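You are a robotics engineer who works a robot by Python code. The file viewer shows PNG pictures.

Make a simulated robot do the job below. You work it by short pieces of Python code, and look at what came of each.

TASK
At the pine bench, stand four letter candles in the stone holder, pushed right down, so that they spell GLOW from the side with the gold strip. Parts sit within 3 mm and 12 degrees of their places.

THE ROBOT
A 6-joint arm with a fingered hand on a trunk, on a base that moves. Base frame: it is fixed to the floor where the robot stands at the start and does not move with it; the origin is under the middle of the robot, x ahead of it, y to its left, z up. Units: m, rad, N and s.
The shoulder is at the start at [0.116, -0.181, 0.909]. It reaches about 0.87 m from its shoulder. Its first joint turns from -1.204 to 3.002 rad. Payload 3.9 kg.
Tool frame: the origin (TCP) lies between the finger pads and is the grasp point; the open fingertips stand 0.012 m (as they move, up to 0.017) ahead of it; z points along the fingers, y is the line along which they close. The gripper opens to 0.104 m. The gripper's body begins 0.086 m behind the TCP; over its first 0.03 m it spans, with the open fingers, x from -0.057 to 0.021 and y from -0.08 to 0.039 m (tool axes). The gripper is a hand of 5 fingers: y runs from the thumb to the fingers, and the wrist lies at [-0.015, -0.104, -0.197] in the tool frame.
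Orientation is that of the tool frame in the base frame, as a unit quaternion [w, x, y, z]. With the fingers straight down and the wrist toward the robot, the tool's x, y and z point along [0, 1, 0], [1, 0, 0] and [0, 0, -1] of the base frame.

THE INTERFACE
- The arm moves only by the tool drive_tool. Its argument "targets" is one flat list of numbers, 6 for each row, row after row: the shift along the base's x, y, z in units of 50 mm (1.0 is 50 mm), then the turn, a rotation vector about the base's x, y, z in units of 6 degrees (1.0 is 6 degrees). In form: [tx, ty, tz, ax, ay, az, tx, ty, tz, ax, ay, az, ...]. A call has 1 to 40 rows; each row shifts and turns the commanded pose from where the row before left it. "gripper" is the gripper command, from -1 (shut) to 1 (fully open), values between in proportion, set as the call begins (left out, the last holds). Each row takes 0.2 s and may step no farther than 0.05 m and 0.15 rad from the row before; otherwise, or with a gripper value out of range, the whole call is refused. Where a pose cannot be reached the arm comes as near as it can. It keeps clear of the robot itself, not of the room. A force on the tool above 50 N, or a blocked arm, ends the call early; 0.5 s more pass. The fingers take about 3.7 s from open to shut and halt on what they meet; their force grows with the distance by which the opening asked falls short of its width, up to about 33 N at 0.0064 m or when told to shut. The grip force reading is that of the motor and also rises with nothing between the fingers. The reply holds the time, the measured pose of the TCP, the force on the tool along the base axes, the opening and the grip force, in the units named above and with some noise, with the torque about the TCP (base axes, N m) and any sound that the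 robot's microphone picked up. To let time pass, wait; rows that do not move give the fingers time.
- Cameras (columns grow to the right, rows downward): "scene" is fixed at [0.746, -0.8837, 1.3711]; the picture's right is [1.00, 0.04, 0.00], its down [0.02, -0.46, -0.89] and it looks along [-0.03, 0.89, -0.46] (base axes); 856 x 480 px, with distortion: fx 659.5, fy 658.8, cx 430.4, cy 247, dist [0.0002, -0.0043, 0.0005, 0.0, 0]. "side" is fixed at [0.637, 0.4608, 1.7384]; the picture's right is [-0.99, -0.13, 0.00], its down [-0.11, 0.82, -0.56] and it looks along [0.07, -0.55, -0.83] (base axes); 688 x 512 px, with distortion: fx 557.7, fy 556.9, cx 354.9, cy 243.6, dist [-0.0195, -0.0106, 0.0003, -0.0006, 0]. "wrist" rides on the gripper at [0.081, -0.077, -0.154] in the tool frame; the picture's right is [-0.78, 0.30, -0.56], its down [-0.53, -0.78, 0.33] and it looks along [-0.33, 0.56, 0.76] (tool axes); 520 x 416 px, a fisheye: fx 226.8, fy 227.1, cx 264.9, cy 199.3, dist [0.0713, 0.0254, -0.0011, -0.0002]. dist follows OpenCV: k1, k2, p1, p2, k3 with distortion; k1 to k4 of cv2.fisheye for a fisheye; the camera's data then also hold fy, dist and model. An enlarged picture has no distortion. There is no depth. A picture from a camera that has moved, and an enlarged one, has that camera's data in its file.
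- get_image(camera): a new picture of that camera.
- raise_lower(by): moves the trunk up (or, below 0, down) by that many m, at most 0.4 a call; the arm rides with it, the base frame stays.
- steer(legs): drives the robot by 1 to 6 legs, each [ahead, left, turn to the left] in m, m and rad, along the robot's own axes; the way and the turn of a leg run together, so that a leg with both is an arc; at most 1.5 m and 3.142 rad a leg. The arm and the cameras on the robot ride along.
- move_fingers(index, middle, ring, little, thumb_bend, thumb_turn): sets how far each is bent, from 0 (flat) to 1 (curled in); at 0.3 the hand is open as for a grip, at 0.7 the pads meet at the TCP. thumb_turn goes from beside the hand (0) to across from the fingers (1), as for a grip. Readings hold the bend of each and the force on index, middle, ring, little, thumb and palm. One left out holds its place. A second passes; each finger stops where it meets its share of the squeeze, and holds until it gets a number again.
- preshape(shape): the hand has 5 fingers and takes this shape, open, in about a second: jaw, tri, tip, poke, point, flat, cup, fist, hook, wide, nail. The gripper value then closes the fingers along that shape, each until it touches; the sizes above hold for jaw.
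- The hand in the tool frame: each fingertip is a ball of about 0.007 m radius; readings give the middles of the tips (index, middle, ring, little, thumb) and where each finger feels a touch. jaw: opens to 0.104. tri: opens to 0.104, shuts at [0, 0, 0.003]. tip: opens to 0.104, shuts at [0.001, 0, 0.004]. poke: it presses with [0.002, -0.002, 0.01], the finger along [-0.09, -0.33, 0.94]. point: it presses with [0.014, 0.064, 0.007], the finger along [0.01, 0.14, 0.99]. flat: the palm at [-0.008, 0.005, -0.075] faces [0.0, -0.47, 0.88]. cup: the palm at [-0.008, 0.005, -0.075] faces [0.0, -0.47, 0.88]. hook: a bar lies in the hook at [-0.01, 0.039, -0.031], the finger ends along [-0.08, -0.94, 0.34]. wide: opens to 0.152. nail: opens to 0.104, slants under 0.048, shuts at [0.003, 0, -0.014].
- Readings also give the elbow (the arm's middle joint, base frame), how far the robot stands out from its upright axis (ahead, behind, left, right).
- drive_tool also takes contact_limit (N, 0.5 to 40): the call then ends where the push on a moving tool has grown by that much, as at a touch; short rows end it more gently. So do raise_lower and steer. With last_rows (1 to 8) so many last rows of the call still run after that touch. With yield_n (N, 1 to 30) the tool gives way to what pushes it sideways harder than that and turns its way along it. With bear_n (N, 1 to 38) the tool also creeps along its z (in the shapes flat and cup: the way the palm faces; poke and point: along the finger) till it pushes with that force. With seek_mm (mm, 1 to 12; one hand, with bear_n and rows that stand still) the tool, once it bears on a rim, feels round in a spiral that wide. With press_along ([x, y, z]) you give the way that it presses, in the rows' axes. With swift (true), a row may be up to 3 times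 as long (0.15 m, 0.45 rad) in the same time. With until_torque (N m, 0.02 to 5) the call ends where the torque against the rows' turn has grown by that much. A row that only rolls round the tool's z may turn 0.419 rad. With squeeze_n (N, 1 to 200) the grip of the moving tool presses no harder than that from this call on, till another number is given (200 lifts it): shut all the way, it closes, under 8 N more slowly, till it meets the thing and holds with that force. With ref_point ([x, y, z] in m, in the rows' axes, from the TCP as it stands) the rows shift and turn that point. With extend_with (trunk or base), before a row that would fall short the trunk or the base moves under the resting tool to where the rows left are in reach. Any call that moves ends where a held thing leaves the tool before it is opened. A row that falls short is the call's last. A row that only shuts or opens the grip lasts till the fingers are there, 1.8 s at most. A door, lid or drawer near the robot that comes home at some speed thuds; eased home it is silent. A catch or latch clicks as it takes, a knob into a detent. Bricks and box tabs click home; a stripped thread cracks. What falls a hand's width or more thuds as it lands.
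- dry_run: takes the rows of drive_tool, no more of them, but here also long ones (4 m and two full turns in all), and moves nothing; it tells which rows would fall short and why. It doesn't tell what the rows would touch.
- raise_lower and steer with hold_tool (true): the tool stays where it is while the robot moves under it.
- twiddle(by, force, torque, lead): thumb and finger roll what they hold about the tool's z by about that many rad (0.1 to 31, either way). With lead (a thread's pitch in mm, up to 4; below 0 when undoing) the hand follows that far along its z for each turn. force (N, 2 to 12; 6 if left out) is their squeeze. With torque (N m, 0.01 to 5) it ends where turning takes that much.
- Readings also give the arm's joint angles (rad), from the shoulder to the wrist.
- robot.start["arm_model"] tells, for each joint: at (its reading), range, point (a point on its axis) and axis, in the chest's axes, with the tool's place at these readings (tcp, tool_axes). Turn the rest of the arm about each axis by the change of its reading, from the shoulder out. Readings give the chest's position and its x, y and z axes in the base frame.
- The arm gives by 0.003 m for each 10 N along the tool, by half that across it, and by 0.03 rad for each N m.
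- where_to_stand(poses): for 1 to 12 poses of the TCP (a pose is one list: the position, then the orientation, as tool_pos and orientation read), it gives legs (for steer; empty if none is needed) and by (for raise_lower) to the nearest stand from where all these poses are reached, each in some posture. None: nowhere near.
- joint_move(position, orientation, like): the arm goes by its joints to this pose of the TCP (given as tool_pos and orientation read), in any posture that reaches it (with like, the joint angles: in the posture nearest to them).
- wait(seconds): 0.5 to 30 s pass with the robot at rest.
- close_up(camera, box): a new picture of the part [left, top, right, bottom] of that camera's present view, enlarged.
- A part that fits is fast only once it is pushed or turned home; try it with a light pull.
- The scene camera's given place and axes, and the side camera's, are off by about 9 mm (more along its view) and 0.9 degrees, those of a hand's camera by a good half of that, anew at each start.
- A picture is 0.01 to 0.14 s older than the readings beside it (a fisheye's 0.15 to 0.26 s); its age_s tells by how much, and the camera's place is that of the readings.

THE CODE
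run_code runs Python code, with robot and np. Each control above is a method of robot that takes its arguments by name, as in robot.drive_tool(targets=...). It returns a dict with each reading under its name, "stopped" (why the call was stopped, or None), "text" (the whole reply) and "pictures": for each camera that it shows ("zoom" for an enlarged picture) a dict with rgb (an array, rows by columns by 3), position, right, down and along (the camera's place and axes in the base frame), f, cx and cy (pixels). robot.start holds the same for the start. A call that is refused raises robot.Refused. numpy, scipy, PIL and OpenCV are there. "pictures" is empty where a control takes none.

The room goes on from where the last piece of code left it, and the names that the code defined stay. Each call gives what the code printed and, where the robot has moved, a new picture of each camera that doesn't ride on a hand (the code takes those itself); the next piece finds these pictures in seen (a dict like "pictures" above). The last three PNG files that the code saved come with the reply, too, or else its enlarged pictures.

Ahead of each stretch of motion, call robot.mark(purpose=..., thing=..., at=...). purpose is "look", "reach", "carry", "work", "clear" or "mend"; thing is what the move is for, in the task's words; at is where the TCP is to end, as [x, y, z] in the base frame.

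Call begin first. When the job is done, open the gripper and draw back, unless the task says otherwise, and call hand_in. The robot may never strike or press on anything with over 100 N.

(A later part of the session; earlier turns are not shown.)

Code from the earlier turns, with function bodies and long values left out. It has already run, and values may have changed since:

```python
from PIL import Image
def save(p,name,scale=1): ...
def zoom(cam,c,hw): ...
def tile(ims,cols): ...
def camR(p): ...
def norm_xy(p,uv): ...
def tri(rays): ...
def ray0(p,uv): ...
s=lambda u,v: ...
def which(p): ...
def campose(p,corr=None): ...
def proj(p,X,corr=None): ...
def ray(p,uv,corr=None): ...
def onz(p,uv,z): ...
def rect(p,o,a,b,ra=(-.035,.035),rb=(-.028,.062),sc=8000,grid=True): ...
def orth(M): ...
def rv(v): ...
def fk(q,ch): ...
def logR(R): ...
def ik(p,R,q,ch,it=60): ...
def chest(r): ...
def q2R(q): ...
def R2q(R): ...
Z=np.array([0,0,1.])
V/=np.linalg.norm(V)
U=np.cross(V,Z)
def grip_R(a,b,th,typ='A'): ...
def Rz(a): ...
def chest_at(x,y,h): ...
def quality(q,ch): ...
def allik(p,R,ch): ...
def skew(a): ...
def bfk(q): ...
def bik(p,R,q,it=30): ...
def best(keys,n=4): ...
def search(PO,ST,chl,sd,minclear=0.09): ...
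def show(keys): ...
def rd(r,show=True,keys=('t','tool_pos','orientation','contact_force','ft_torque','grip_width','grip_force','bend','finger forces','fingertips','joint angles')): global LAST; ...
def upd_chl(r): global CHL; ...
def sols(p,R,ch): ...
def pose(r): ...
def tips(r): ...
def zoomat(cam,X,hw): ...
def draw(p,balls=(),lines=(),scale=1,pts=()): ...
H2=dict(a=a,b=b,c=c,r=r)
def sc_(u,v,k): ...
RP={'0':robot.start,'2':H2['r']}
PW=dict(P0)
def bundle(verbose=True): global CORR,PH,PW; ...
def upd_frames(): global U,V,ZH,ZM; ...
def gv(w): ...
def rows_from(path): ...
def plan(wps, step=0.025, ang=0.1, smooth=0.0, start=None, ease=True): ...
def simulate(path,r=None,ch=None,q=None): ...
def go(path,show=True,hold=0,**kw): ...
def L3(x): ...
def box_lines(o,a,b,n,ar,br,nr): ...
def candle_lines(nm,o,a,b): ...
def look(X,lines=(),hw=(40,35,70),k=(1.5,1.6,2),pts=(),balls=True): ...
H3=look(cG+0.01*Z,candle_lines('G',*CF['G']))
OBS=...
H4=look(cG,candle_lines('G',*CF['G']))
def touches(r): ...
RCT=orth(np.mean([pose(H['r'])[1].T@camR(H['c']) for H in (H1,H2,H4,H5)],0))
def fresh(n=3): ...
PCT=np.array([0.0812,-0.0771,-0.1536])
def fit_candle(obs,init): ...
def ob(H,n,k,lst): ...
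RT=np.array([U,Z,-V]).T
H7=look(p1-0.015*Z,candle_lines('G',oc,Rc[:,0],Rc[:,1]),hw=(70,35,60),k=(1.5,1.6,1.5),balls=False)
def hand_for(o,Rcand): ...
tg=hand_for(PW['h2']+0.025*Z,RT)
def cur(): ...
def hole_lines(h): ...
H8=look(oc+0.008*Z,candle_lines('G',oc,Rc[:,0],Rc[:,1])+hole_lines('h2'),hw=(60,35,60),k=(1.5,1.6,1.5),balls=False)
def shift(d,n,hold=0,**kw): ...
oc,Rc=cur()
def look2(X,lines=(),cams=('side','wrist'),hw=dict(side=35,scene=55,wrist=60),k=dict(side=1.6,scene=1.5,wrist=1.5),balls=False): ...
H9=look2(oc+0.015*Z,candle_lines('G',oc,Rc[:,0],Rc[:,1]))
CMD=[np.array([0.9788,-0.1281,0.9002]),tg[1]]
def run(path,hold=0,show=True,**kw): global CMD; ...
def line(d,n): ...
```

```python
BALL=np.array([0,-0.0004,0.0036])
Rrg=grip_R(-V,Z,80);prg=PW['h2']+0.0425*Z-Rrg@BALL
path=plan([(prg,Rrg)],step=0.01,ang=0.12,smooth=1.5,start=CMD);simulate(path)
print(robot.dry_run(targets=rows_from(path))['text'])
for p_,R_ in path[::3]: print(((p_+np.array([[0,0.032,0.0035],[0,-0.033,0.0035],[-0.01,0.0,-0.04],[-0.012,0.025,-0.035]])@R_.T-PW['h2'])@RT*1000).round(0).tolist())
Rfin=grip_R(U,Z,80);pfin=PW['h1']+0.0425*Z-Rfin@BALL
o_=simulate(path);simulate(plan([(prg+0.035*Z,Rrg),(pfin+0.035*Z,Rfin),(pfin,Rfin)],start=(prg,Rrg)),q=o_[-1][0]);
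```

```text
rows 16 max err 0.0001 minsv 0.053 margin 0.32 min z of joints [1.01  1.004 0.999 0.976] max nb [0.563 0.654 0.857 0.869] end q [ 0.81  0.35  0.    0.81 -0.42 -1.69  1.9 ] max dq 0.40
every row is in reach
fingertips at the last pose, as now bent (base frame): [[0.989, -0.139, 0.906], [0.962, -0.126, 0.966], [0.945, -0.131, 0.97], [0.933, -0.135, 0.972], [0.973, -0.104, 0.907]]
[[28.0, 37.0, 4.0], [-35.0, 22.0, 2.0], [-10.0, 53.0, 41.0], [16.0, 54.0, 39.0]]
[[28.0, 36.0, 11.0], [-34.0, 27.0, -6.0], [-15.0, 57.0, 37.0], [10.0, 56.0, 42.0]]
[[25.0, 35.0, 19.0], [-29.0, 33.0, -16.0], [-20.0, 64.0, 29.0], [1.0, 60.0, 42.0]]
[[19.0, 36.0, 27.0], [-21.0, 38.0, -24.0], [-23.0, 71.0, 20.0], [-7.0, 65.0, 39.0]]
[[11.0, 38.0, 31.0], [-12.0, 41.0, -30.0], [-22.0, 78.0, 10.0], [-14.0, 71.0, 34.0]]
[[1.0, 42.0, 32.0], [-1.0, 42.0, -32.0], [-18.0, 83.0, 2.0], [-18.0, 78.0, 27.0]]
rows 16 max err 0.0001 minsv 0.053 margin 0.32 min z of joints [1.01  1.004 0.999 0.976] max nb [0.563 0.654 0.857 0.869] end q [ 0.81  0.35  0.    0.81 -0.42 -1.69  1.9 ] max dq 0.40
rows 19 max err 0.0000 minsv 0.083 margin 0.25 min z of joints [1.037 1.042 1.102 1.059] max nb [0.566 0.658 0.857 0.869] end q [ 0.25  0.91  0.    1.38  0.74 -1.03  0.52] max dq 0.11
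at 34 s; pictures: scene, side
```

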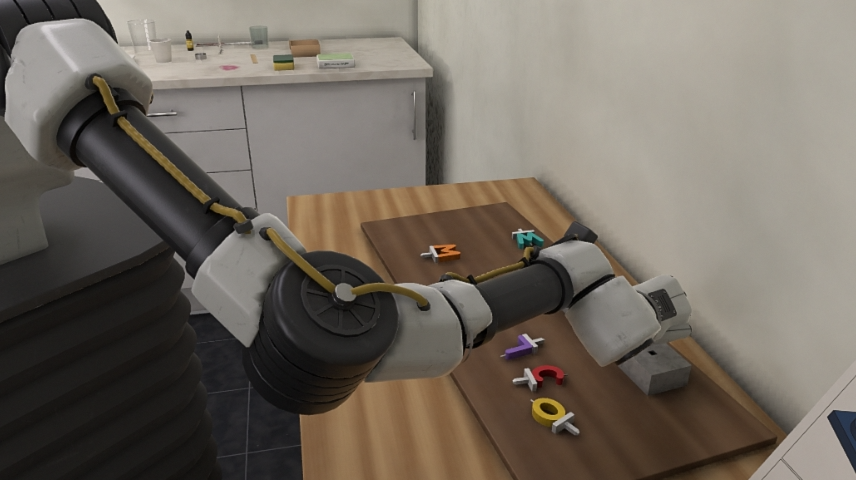

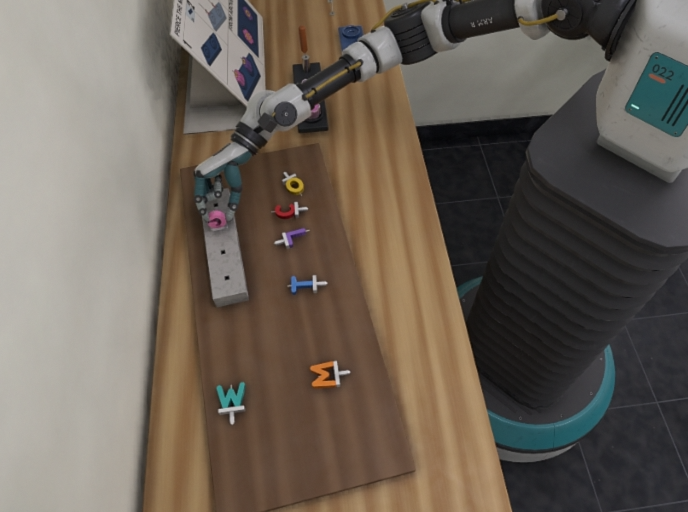

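```python
best_=None
for yaw,th in [(-10,60),(-20,60),(-30,55),(-20,70),(-40,55)]:
    Rm=grip_R(Rz(np.radians(yaw))@U,Z,th);pm=PW['h2']+0.036*Z-Rm@BALL
    pa=plan([(pm,Rm),(prg,Rrg)],step=0.01,ang=0.11,smooth=2,start=CMD);o_=simulate(pa)
    dq=max(np.abs(a_[0]-b_[0]).max() for a_,b_ in zip(o_[:-1],o_[1:]))
    if best_ is None or dq<best_[0]: best_=(dq,pa)
path=[best_[1][0]]*4+best_[1]
robot.mark(purpose='reach',thing='letter candle G, by its faces, to turn it toward the gold strip',at=L3(prg))
r=run(path,hold=1,gripper=gv(0.05))
H11=look2(PW['h2']+0.025*Z,candle_lines('G',PW['h2'],U,Z),cams=('scene','side','wrist'),hw=dict(side=35,scene=65,wrist=110),k=dict(side=1.4,scene=1.5,wrist=2),balls=True)
```

```text
rows 19 max err 0.0001 minsv 0.054 margin 0.32 min z of joints [1.02  1.017 0.999 0.976] max nb [0.563 0.654 0.857 0.869] end q [ 0.81  0.35  0.    0.81 -0.42 -1.69  1.9 ] max dq 0.25
rows 18 max err 0.0001 minsv 0.054 margin 0.32 min z of joints [1.017 1.014 0.999 0.976] max nb [0.563 0.654 0.857 0.869] end q [ 0.81  0.35  0.    0.81 -0.42 -1.69  1.9 ] max dq 0.30
rows 18 max err 0.0001 minsv 0.053 margin 0.32 min z of joints [1.013 1.009 0.999 0.976] max nb [0.563 0.654 0.857 0.869] end q [ 0.81  0.35  0.    0.81 -0.42 -1.69  1.9 ] max dq 0.32
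rows 19 max err 0.0001 minsv 0.054 margin 0.32 min z of joints [1.02  1.017 0.999 0.976] max nb [0.563 0.654 0.857 0.869] end q [ 0.81  0.35  0.    0.81 -0.42 -1.69  1.9 ] max dq 0.29
rows 18 max err 0.0001 minsv 0.053 margin 0.32 min z of joints [1.01  1.004 0.999 0.976] max nb [0.563 0.654 0.857 0.869] end q [ 0.81  0.35  0.    0.81 -0.42 -1.69  1.9 ] max dq 0.34
t 40.3 stopped: None | meas-cmd mm [ 0.  -0.1 -1.7] deg [ 0.1 -0.1  0.1] F [-0.8, -0.4, 0.2] None w 0.0504 gf 0.1 [0.0, 0.0, 0.0, 0.0, 0.1, 0.0] q [0.796, 0.361, 0.0, 0.852, -0.415, -1.703, 1.895]
at 40 s; pictures: scene, side, a.png, b.png, c.png
```

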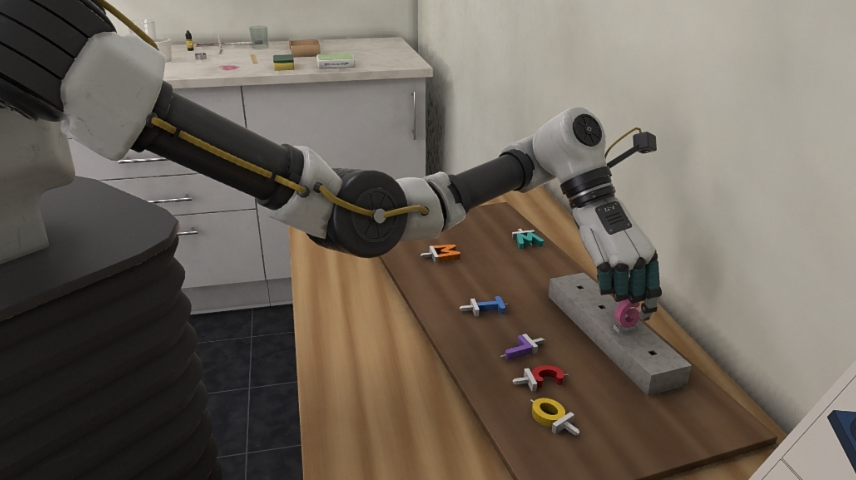

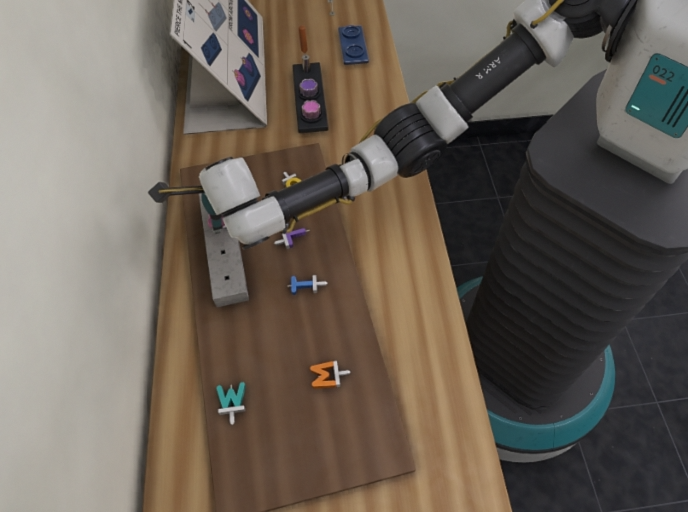

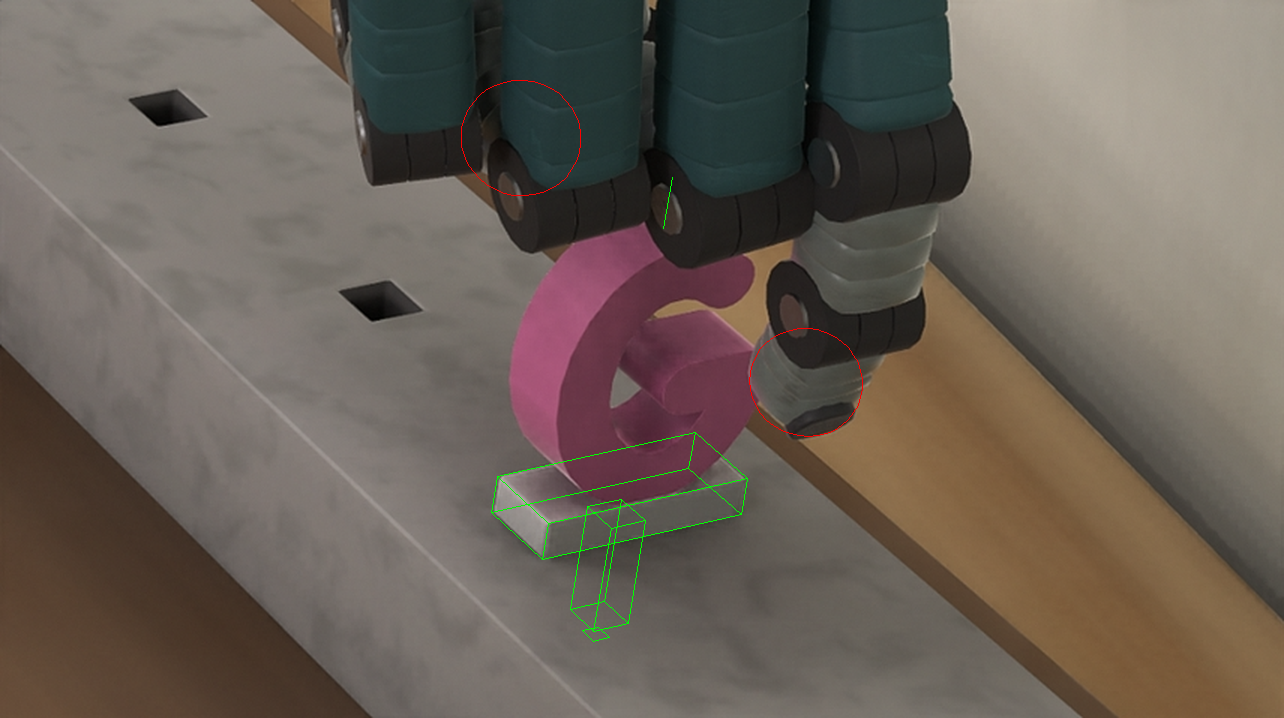

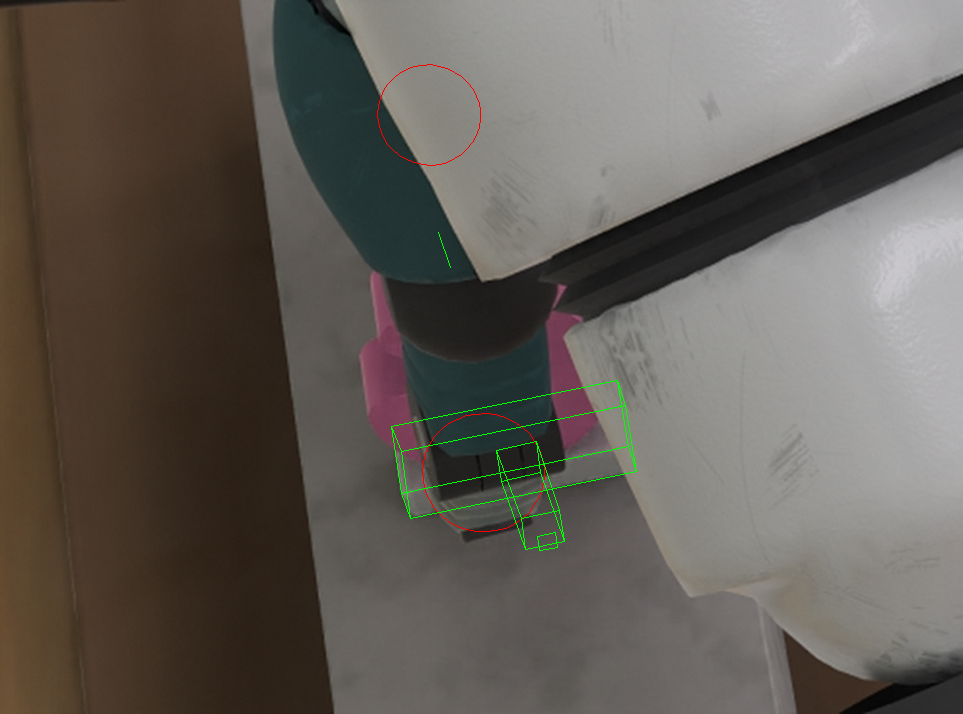

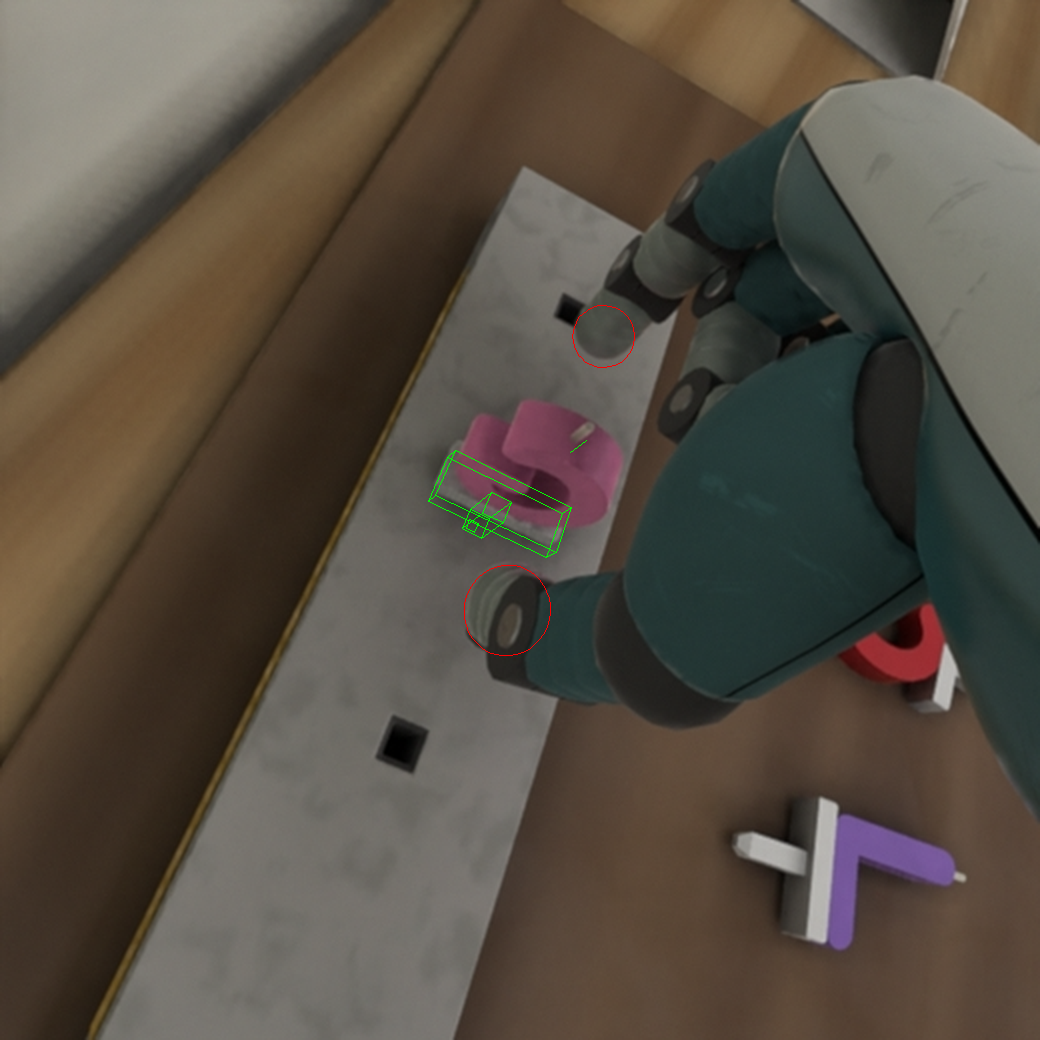

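```python
def wpose(pic): 
    R=camR(pic)@RCT.T;return np.array(pic['position'])-R@PCT,R
def avgread(H,cmd=None):
    L=[pose(H['r']),wpose(H['c'])]+([cmd] if cmd else [])
    return dict(tool_pos=np.mean([l[0] for l in L],0),orientation=R2q(orth(np.mean([l[1] for l in L],0))),fingertips=H['r']['fingertips'])
def repic(pic,rr):
    p,R=pose(rr);M=R@RCT;q=dict(pic);q.update(position=p+R@PCT,right=M[:,0],down=M[:,1],along=M[:,2]);return q
RP.update({'2':avgread(H2),'3':avgread(H3),'4':avgread(H4),'7':avgread(H7),'8':avgread(H8,tg),'9':avgread(H9,(tg[0]-0.02*Z,tg[1])),'11':avgread(H11,CMD)})
OBS+=[(H4['c'],sc_(453,358,2),'w','Gw','4',0.0003),(H7['c'],sc_(205,504,1.5),'w','h3','7',0.0003),(H8['c'],sc_(103,431,1.5),'w','h3','8',0.0003),(H9['c'],sc_(86,396,1.5),'w','h3','9',0.0003)]
for k,uv in dict(h3=(403,744),c_far_m=(524,166),Ls=(738,843),Lw=(963,877)).items(): OBS.append((H11['c'],sc_(*uv,2),'w',k,'11',0.0004))
for k,uv in dict(s1=(918,38),s2=(1024,253),s4=(1156,208)).items(): OBS.append((H8['a'],sc_(*uv,1.5),'h',k,'8',0.0003))
OBS+=[(H11['a'],sc_(809,378,1.5),'t',0,'11',0.0007),(H11['c'],sc_(605,332,2),'t',0,'11',0.0007),(H8['b'],sc_(719,274,1.6),'t',4,'8',0.0008),(H7['b'],sc_(700,314,1.6),'t',4,'7',0.0008)]
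OBS=[((repic(o_[0],RP[o_[4]]) if which(o_[0])=='wrist' else o_[0]),)+tuple(o_[1:]) for o_ in OBS]
old=PW['h2'].copy();bundle();upd_frames();print(PW['h2']-old,ZM,ZH)
```

```text
res wrist w Ms 2 [ 0.6 -0.5]
  res side t 4 2 [-1.  -0.2]
  res scene t 1 2 [ 1.3 -0.1]
  res side t 0 0 [0. 1.]
  res wrist w Gw 3 [1.  0.2]
  res scene t 0 3 [ 0.4 -0.9]
  res wrist w h3 9 [-0.6 -0.2]
cost 51.80471113364677 133
{'side': array([ 0.0027, -0.0009, -0.0081, -0.0031, -0.0019,  0.0018]), 'scene': array([-0.0011, -0.0014,  0.0095,  0.0056, -0.0008, -0.0049]), 'wrist': array([ 0.0044,  0.0056,  0.0009,  0.0065, -0.0092,  0.0069])}
{'0': array([ 0.    , -0.0002,  0.0003, -0.0001, -0.0009,  0.0004]), '2': array([-0.0001, -0.0002, -0.0007, -0.    ,  0.0012, -0.001 ]), '3': array([ 0.0004, -0.0001,  0.0006, -0.0001,  0.0002, -0.    ]), '4': array([-0.0001,  0.0002, -0.0001,  0.    , -0.    , -0.0001]), '7': array([ 0.0001, -0.0009, -0.0002, -0.0009, -0.0003,  0.0001]), '8': array([ 0.0001, -0.0003, -0.    , -0.0001, -0.0003, -0.0003]), '9': array([-0.0004,  0.0009,  0.0004,  0.0006,  0.0003,  0.0002]), '11': array([ 0.0001,  0.0006, -0.0003,  0.0005,  0.0002, -0.0002])}
h1 [ 1.0028 -0.1757  0.8643] [0.4 0.4 0.4]
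h2 [ 0.9808 -0.1221  0.8643] [0.4 0.4 0.4]
h3 [ 0.9588 -0.0687  0.8643] [0.3 0.3 0.4]
h4 [ 0.9368 -0.0146  0.8642] [0.4 0.4 0.4]
c_far_m [ 1.0443 -0.1997  0.8644] [0.4 0.4 0.4]
c_near_m [ 0.989  -0.2221  0.8644] [0.4 0.5 0.4]
c_near_p [0.8951 0.009  0.8643] [0.3 0.4 0.4]
c_far_p [0.9502 0.0316 0.8642] [0.4 0.4 0.4]
b_near_p [0.8949 0.0087 0.8332] [0.3 0.4 0.4]
Gw [0.6639 0.2322 0.8384] [0.4 0.4 0.4]
Gs [0.7363 0.2169 0.8391] [0.4 0.4 0.4]
Lw [ 0.8112 -0.1578  0.8385] [0.3 0.4 0.4]
Ls [ 0.8734 -0.1171  0.8389] [0.3 0.4 0.4]
Ow [ 0.8435 -0.2436  0.8385] [0.4 0.4 0.4]
Os [ 0.8919 -0.2994  0.8388] [0.4 0.4 0.4]
Ww [0.8848 0.1732 0.8387] [0.4 0.4 0.4]
Ws [0.8665 0.2364 0.8388] [0.5 0.4 0.4]
Ms [0.6901 0.1245 0.8385] [0.4 0.4 0.4]
[ 0.0005 -0.0007 -0.    ] 0.8327041272781949 0.8643078793950829
at 40 s; pictures: none, as the robot has not moved
```

```python
RT=np.array([U,Z,-V]).T;RF=np.array([V,Z,U]).T
r=run([CMD,CMD],gripper=-1,squeeze_n=12)
def incand(o,R,r=None):
    r=r or LAST;print('tips',((tips(r)[[0,4]]-o)@R*1000).round(1).tolist(),'touch',((touches(r)-o)@R*1000).round(1).tolist() if r.get('touch') else None)
incand(PW['h2'],RT)
H12=look2(PW['h2']+0.025*Z,candle_lines('G',PW['h2'],U,Z),cams=('scene','wrist'),balls=True)
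```

```text
t 43.0 stopped: None | meas-cmd mm [ 0.1 -0.3 -1.8] deg [ 0.1 -0.1  0.1] F [-0.7, 0.0, -1.0] [0.13, -0.15, 0.06] w 0.0077 gf 11.4 [12.0, 0.0, 0.0, 0.1, 11.4, 0.1] q [0.796, 0.361, 0.0, 0.852, -0.417, -1.703, 1.895]
{'touch': [[0.0007, 0.0032, 0.0039], None, None, None, [0.0006, -0.0079, 0.0023]]}
tips [[0.4, 40.5, 8.0], [-0.3, 42.2, -12.8]] touch [[0.6, 40.6, 3.1], [0.2, 42.1, -8.0]]
at 43 s; pictures: scene, side, a.png, c.png
```

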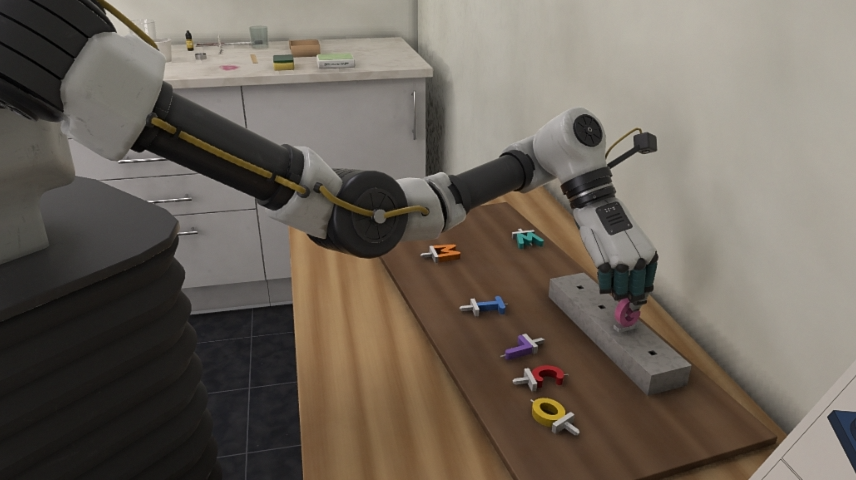

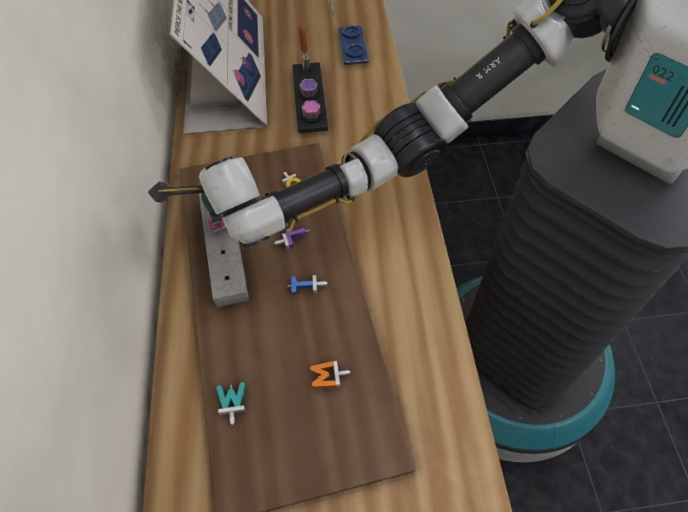

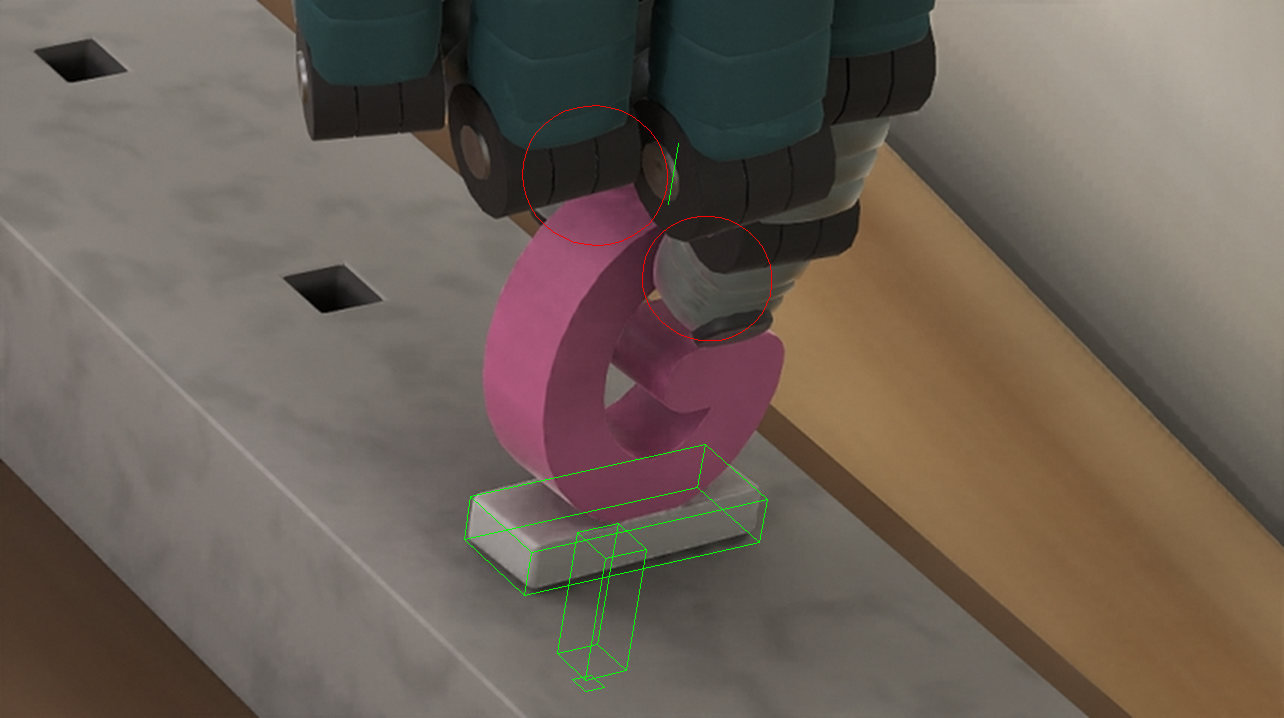

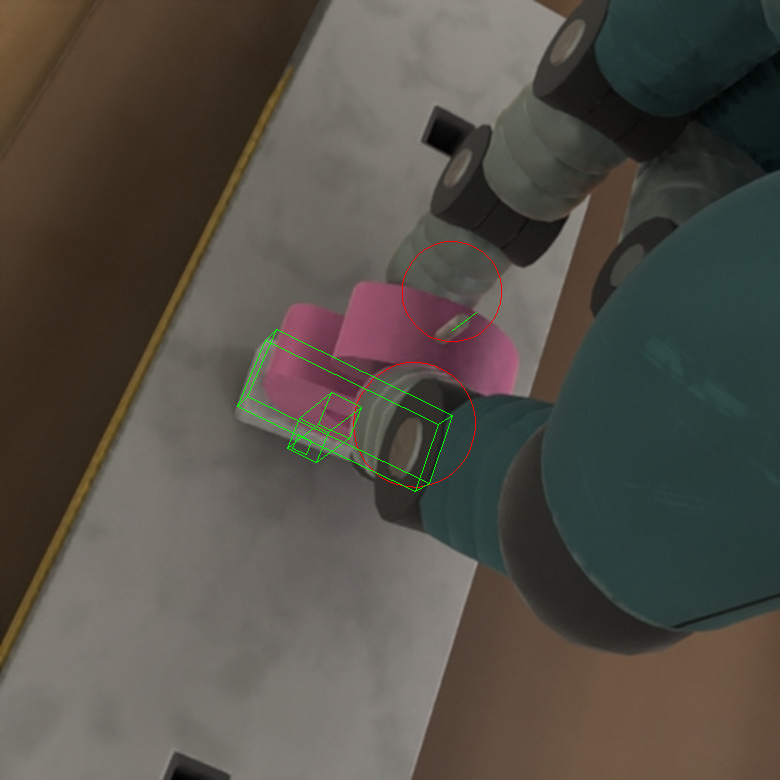

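```python
GH=(CMD[1].T@(PW['h2']+0.002*Z-CMD[0]),CMD[1].T@RT)
tg=hand_for(PW['h1']+0.029*Z,RF)
robot.mark(purpose='carry',thing='letter candle G',at=L3(hand_for(PW['h1'],RF)[0]))
mid=hand_for((PW['h1']+PW['h2'])/2+0.04*Z,Rz(np.pi/4)@RT)
path=plan([(CMD[0]+0.034*Z,CMD[1]),mid,tg],step=0.006,ang=0.12,smooth=1.5,start=CMD);simulate(path)
r=run(path,hold=2)
def cur(): return CMD[0]+CMD[1]@GH[0],CMD[1]@GH[1]
oc,Rc=cur()
H13=look2(oc+0.01*Z,candle_lines('G',oc,Rc[:,0],Rc[:,1])+hole_lines('h1'),cams=('scene','side','wrist'),hw=dict(side=35,scene=70,wrist=60))
```

```text
rows 21 max err 0.0000 minsv 0.081 margin 0.25 min z of joints [1.038 1.042 1.102 1.059] max nb [0.567 0.659 0.857 0.869] end q [ 0.23  0.98  0.    1.44  0.79 -1.06  0.56] max dq 0.13
t 47.7 stopped: None | meas-cmd mm [1.2 0.1 0.1] deg [-0.   0.1  0. ] F [-0.5, 0.3, -0.4] [0.27, 0.23, 0.42] w 0.0071 gf 11.8 [11.6, 0.0, 0.1, 0.0, 11.7, 0.1] q [0.22, 0.988, 0.0, 1.459, 0.791, -1.066, 0.574]
{'touch': [[0.0013, 0.0036, 0.004], None, None, None, [0.0001, -0.0076, 0.0026]]}
at 48 s; pictures: scene, side, a.png, b.png, c.png
```

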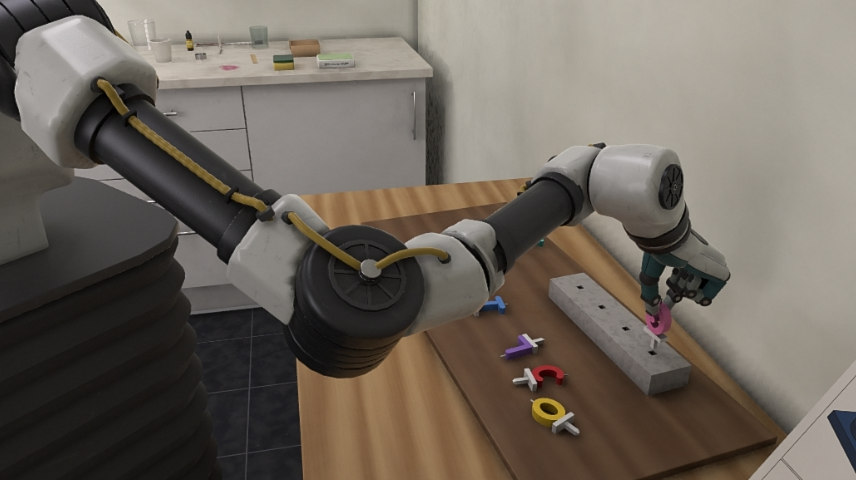

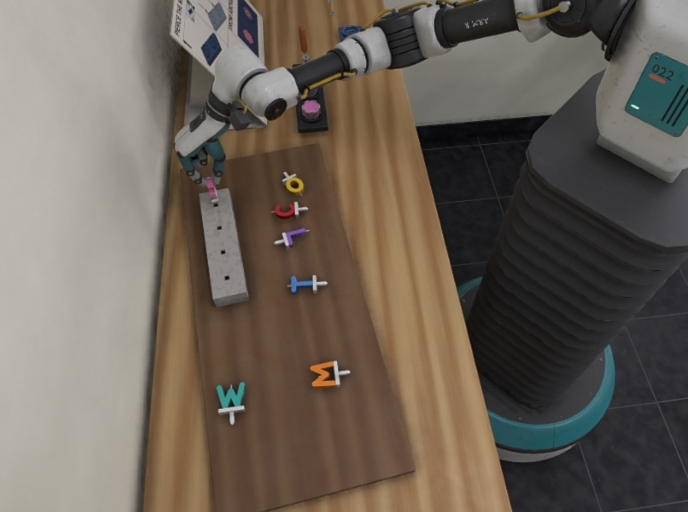

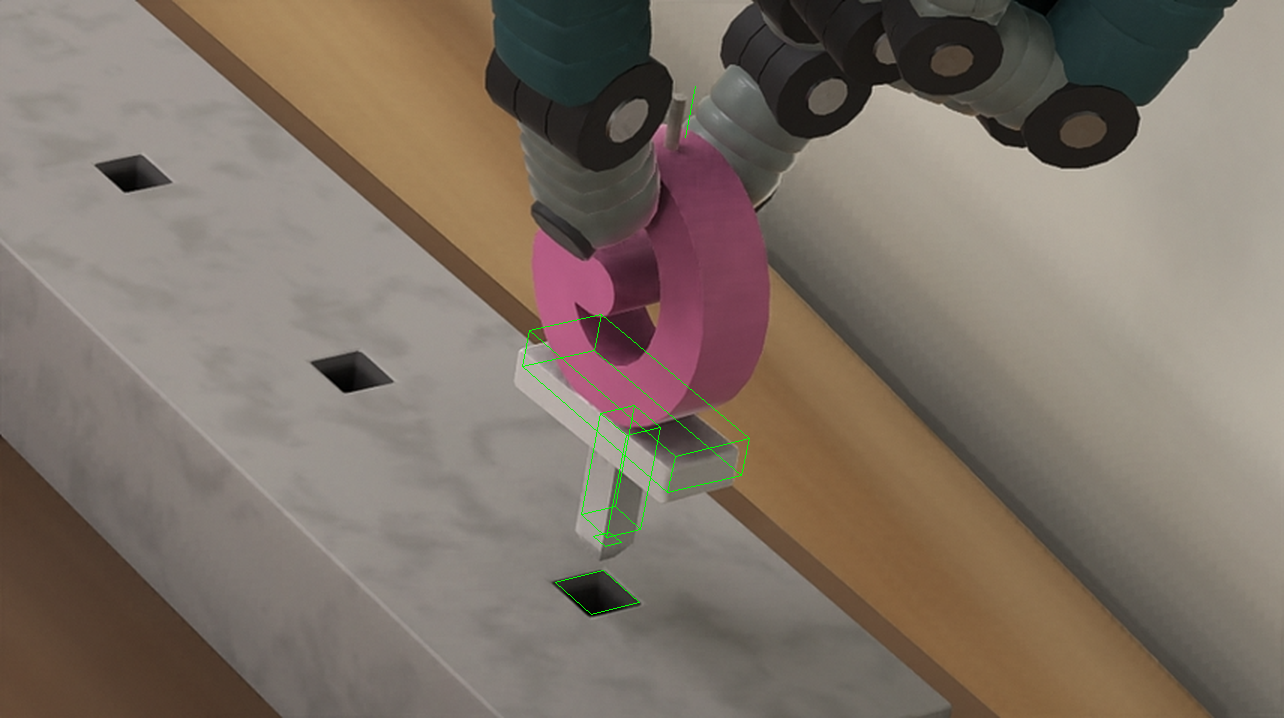

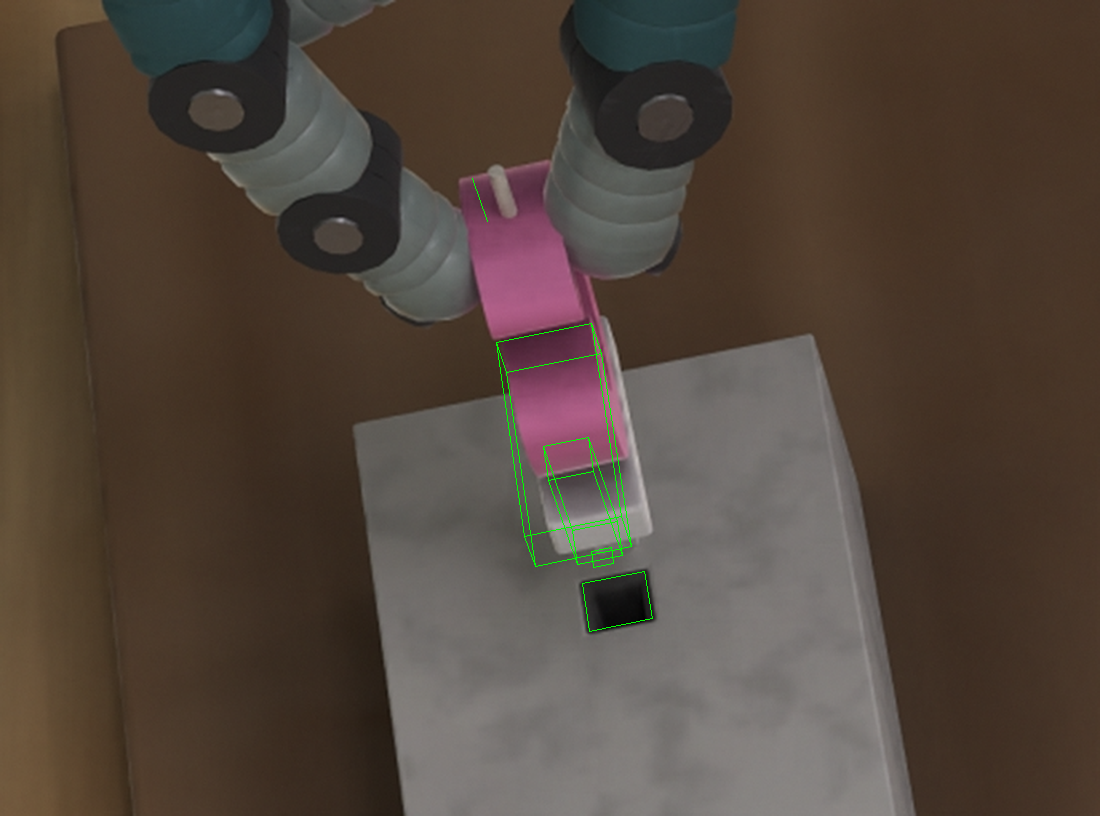

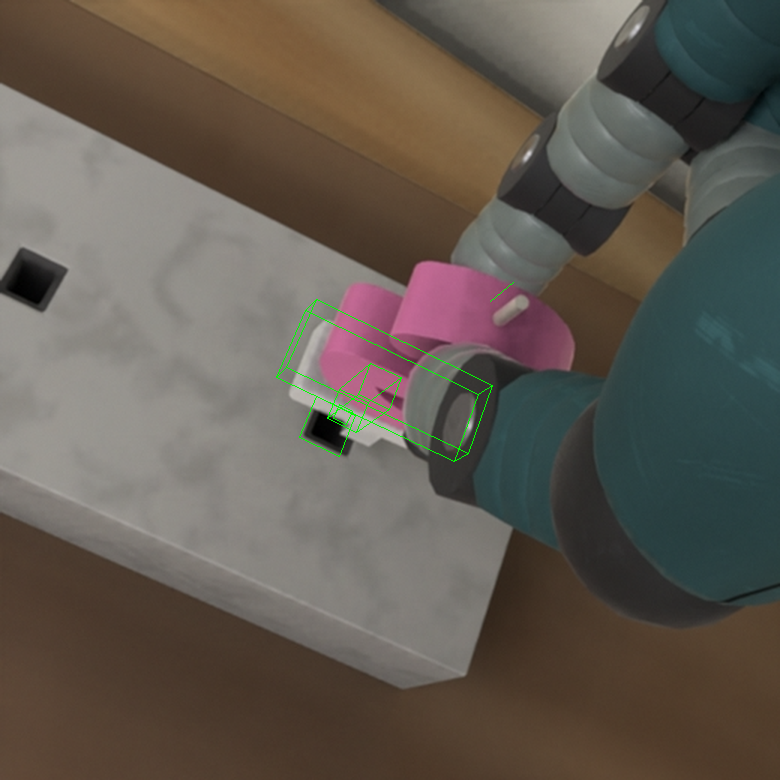

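```python
obs=ob(H13,'a',1.5,[((16,6,-6),(520,348)),((16,0,-6),(514,383)),((-16,6,-6),(671,466)),((-16,0,-6),(664,503)),((-16,6,6),(743,448)),((-16,0,6),(736,484)),((0,54,0),(679,97)),((0,-20,0),(604,553))])+ob(H13,'b',1.6,[((16,0,-6),(653,535)),((16,0,6),(557,555)),((16,6,-6),(643,506)),((16,6,6),(548,525)),((-16,6,-6),(609,316)),((0,54,0),(496,172))])
def refit(obs,h,Rt):
    global GH
    oc,Rc=fit_candle(obs,cur());GH=(CMD[1].T@(oc-CMD[0]),CMD[1].T@Rc)
    print('origin (U,V,Z) mm',((oc-PW[h])@np.array([U,V,Z]).T*1000).round(1),'tip',((oc-0.02*Rc[:,1]-PW[h])@np.array([U,V,Z]).T*1000).round(1),'rot',np.degrees(logR(Rt.T@Rc)).round(1));incand(oc,Rc);return oc,Rc
oc,Rc=refit(obs,'h1',RF)
```

```text
fit res mm [0.31 0.12 0.26 0.25 0.04 0.2  0.34 0.1  0.13 0.18 0.13 0.29 0.62 0.23]
origin (U,V,Z) mm [-2.3 -1.6 28.5] tip [-2.1 -2.   8.5] rot [-0.7  1.3 -1. ]
tips [[0.7, 40.8, 11.7], [0.4, 42.8, -9.1]] touch [[1.6, 41.0, 7.2], [0.4, 42.3, -4.0]]
at 48 s; pictures: none, as the robot has not moved
```

```python
def insert_path(h,Rt,over=0.002):
    p=plan([hand_for(PW[h]+0.024*Z,Rt)],step=0.003,ang=0.03,start=CMD)
    for z in list(np.arange(0.022,0.0025,-0.0025))+list(np.arange(0.003,-over-1e-6,-0.001)): p.append(hand_for(PW[h]+z*Z,Rt))
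    return p
r=run(insert_path('h1',RF),hold=2,contact_limit=6)
H14=look2(PW['h1']+0.025*Z,candle_lines('G',PW['h1'],V,Z),cams=('scene','side'),hw=dict(side=35,scene=60,wrist=60))
```

```text
t 51.5 stopped: None | meas-cmd mm [-0.9 -1.1  1.2] deg [ 0.1 -0.2  0.2] F [0.9, 0.7, 2.3] [0.44, 0.1, 2.91] w 0.0071 gf 12.3 [12.6, 0.0, 0.1, 0.0, 12.0, 0.1] q [0.239, 0.923, 0.0, 1.388, 0.752, -1.03, 0.55]
{'touch': [[0.0012, 0.0039, 0.0042], None, None, None, [0.0003, -0.0079, 0.0018]]}
at 52 s; pictures: scene, side, a.png, b.png
```

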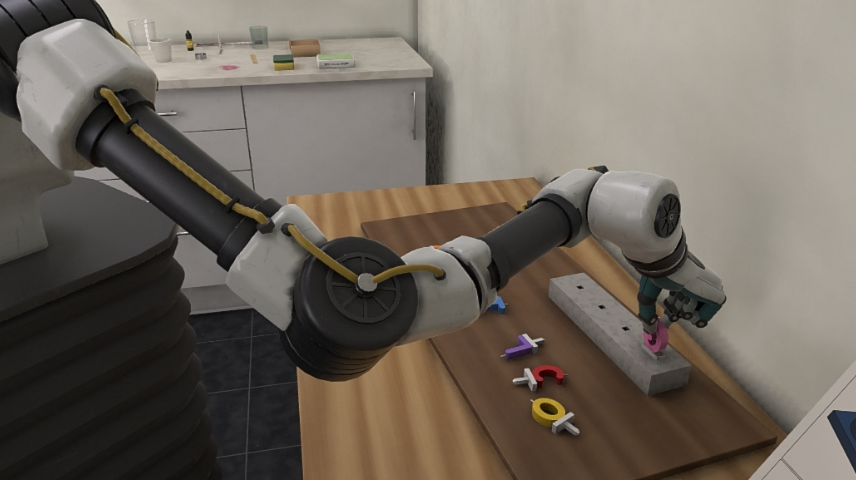

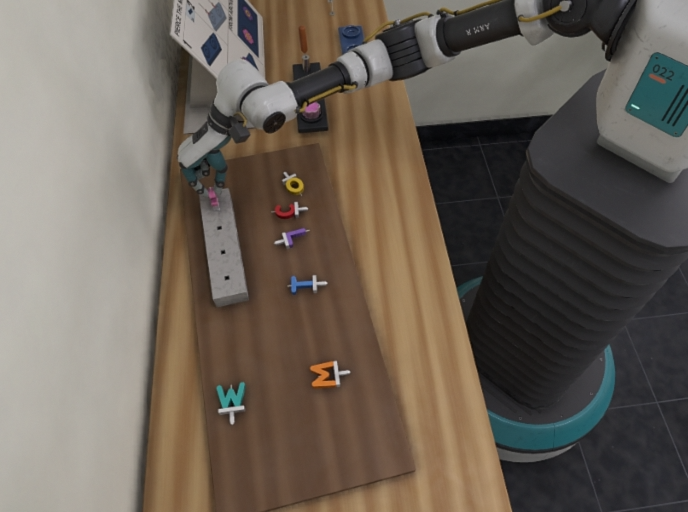

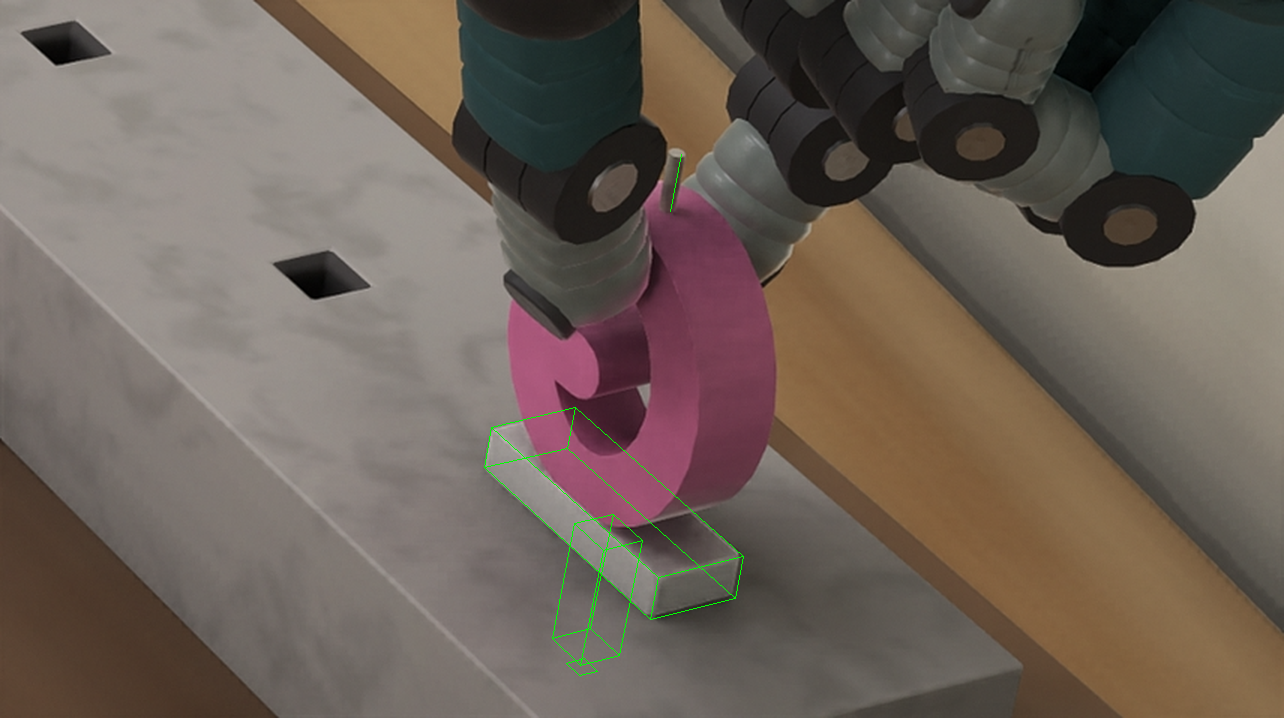

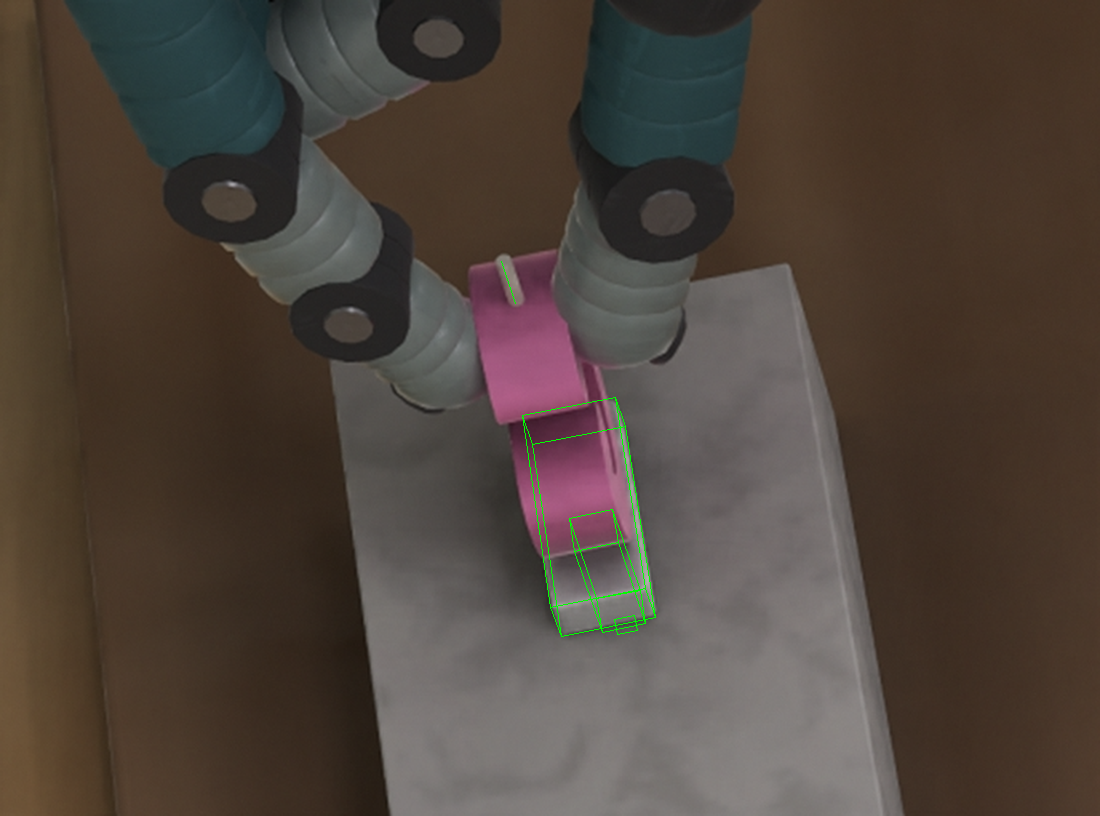

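```python
robot.mark(purpose='work',thing='letter candle G, pushed right down',at=L3(CMD[0]-0.003*Z))
r=run(line([0,0,-0.003],3),hold=2,contact_limit=9)
H15=look2(PW['h1']+0.01*Z,candle_lines('G',PW['h1'],V,Z),cams=('scene',),hw=dict(side=35,scene=45,wrist=60));save(H15['a'],'b.png',1.5)
```

```text
t 52.7 stopped: None | meas-cmd mm [ 1.5 -0.2  4.6] deg [ 0.2 -0.3 -0. ] F [-0.5, -0.3, 7.6] [-0.95, -0.53, 7.11] w 0.0072 gf 12.2 [12.2, 0.1, 0.0, 0.1, 13.2, 0.1] q [0.246, 0.918, 0.0, 1.375, 0.752, -1.025, 0.539]
{'touch': [[0.0011, 0.0035, 0.0037], None, None, None, [0.0005, -0.0083, 0.0019]]}
at 53 s; pictures: scene, side, a.png, b.png
```

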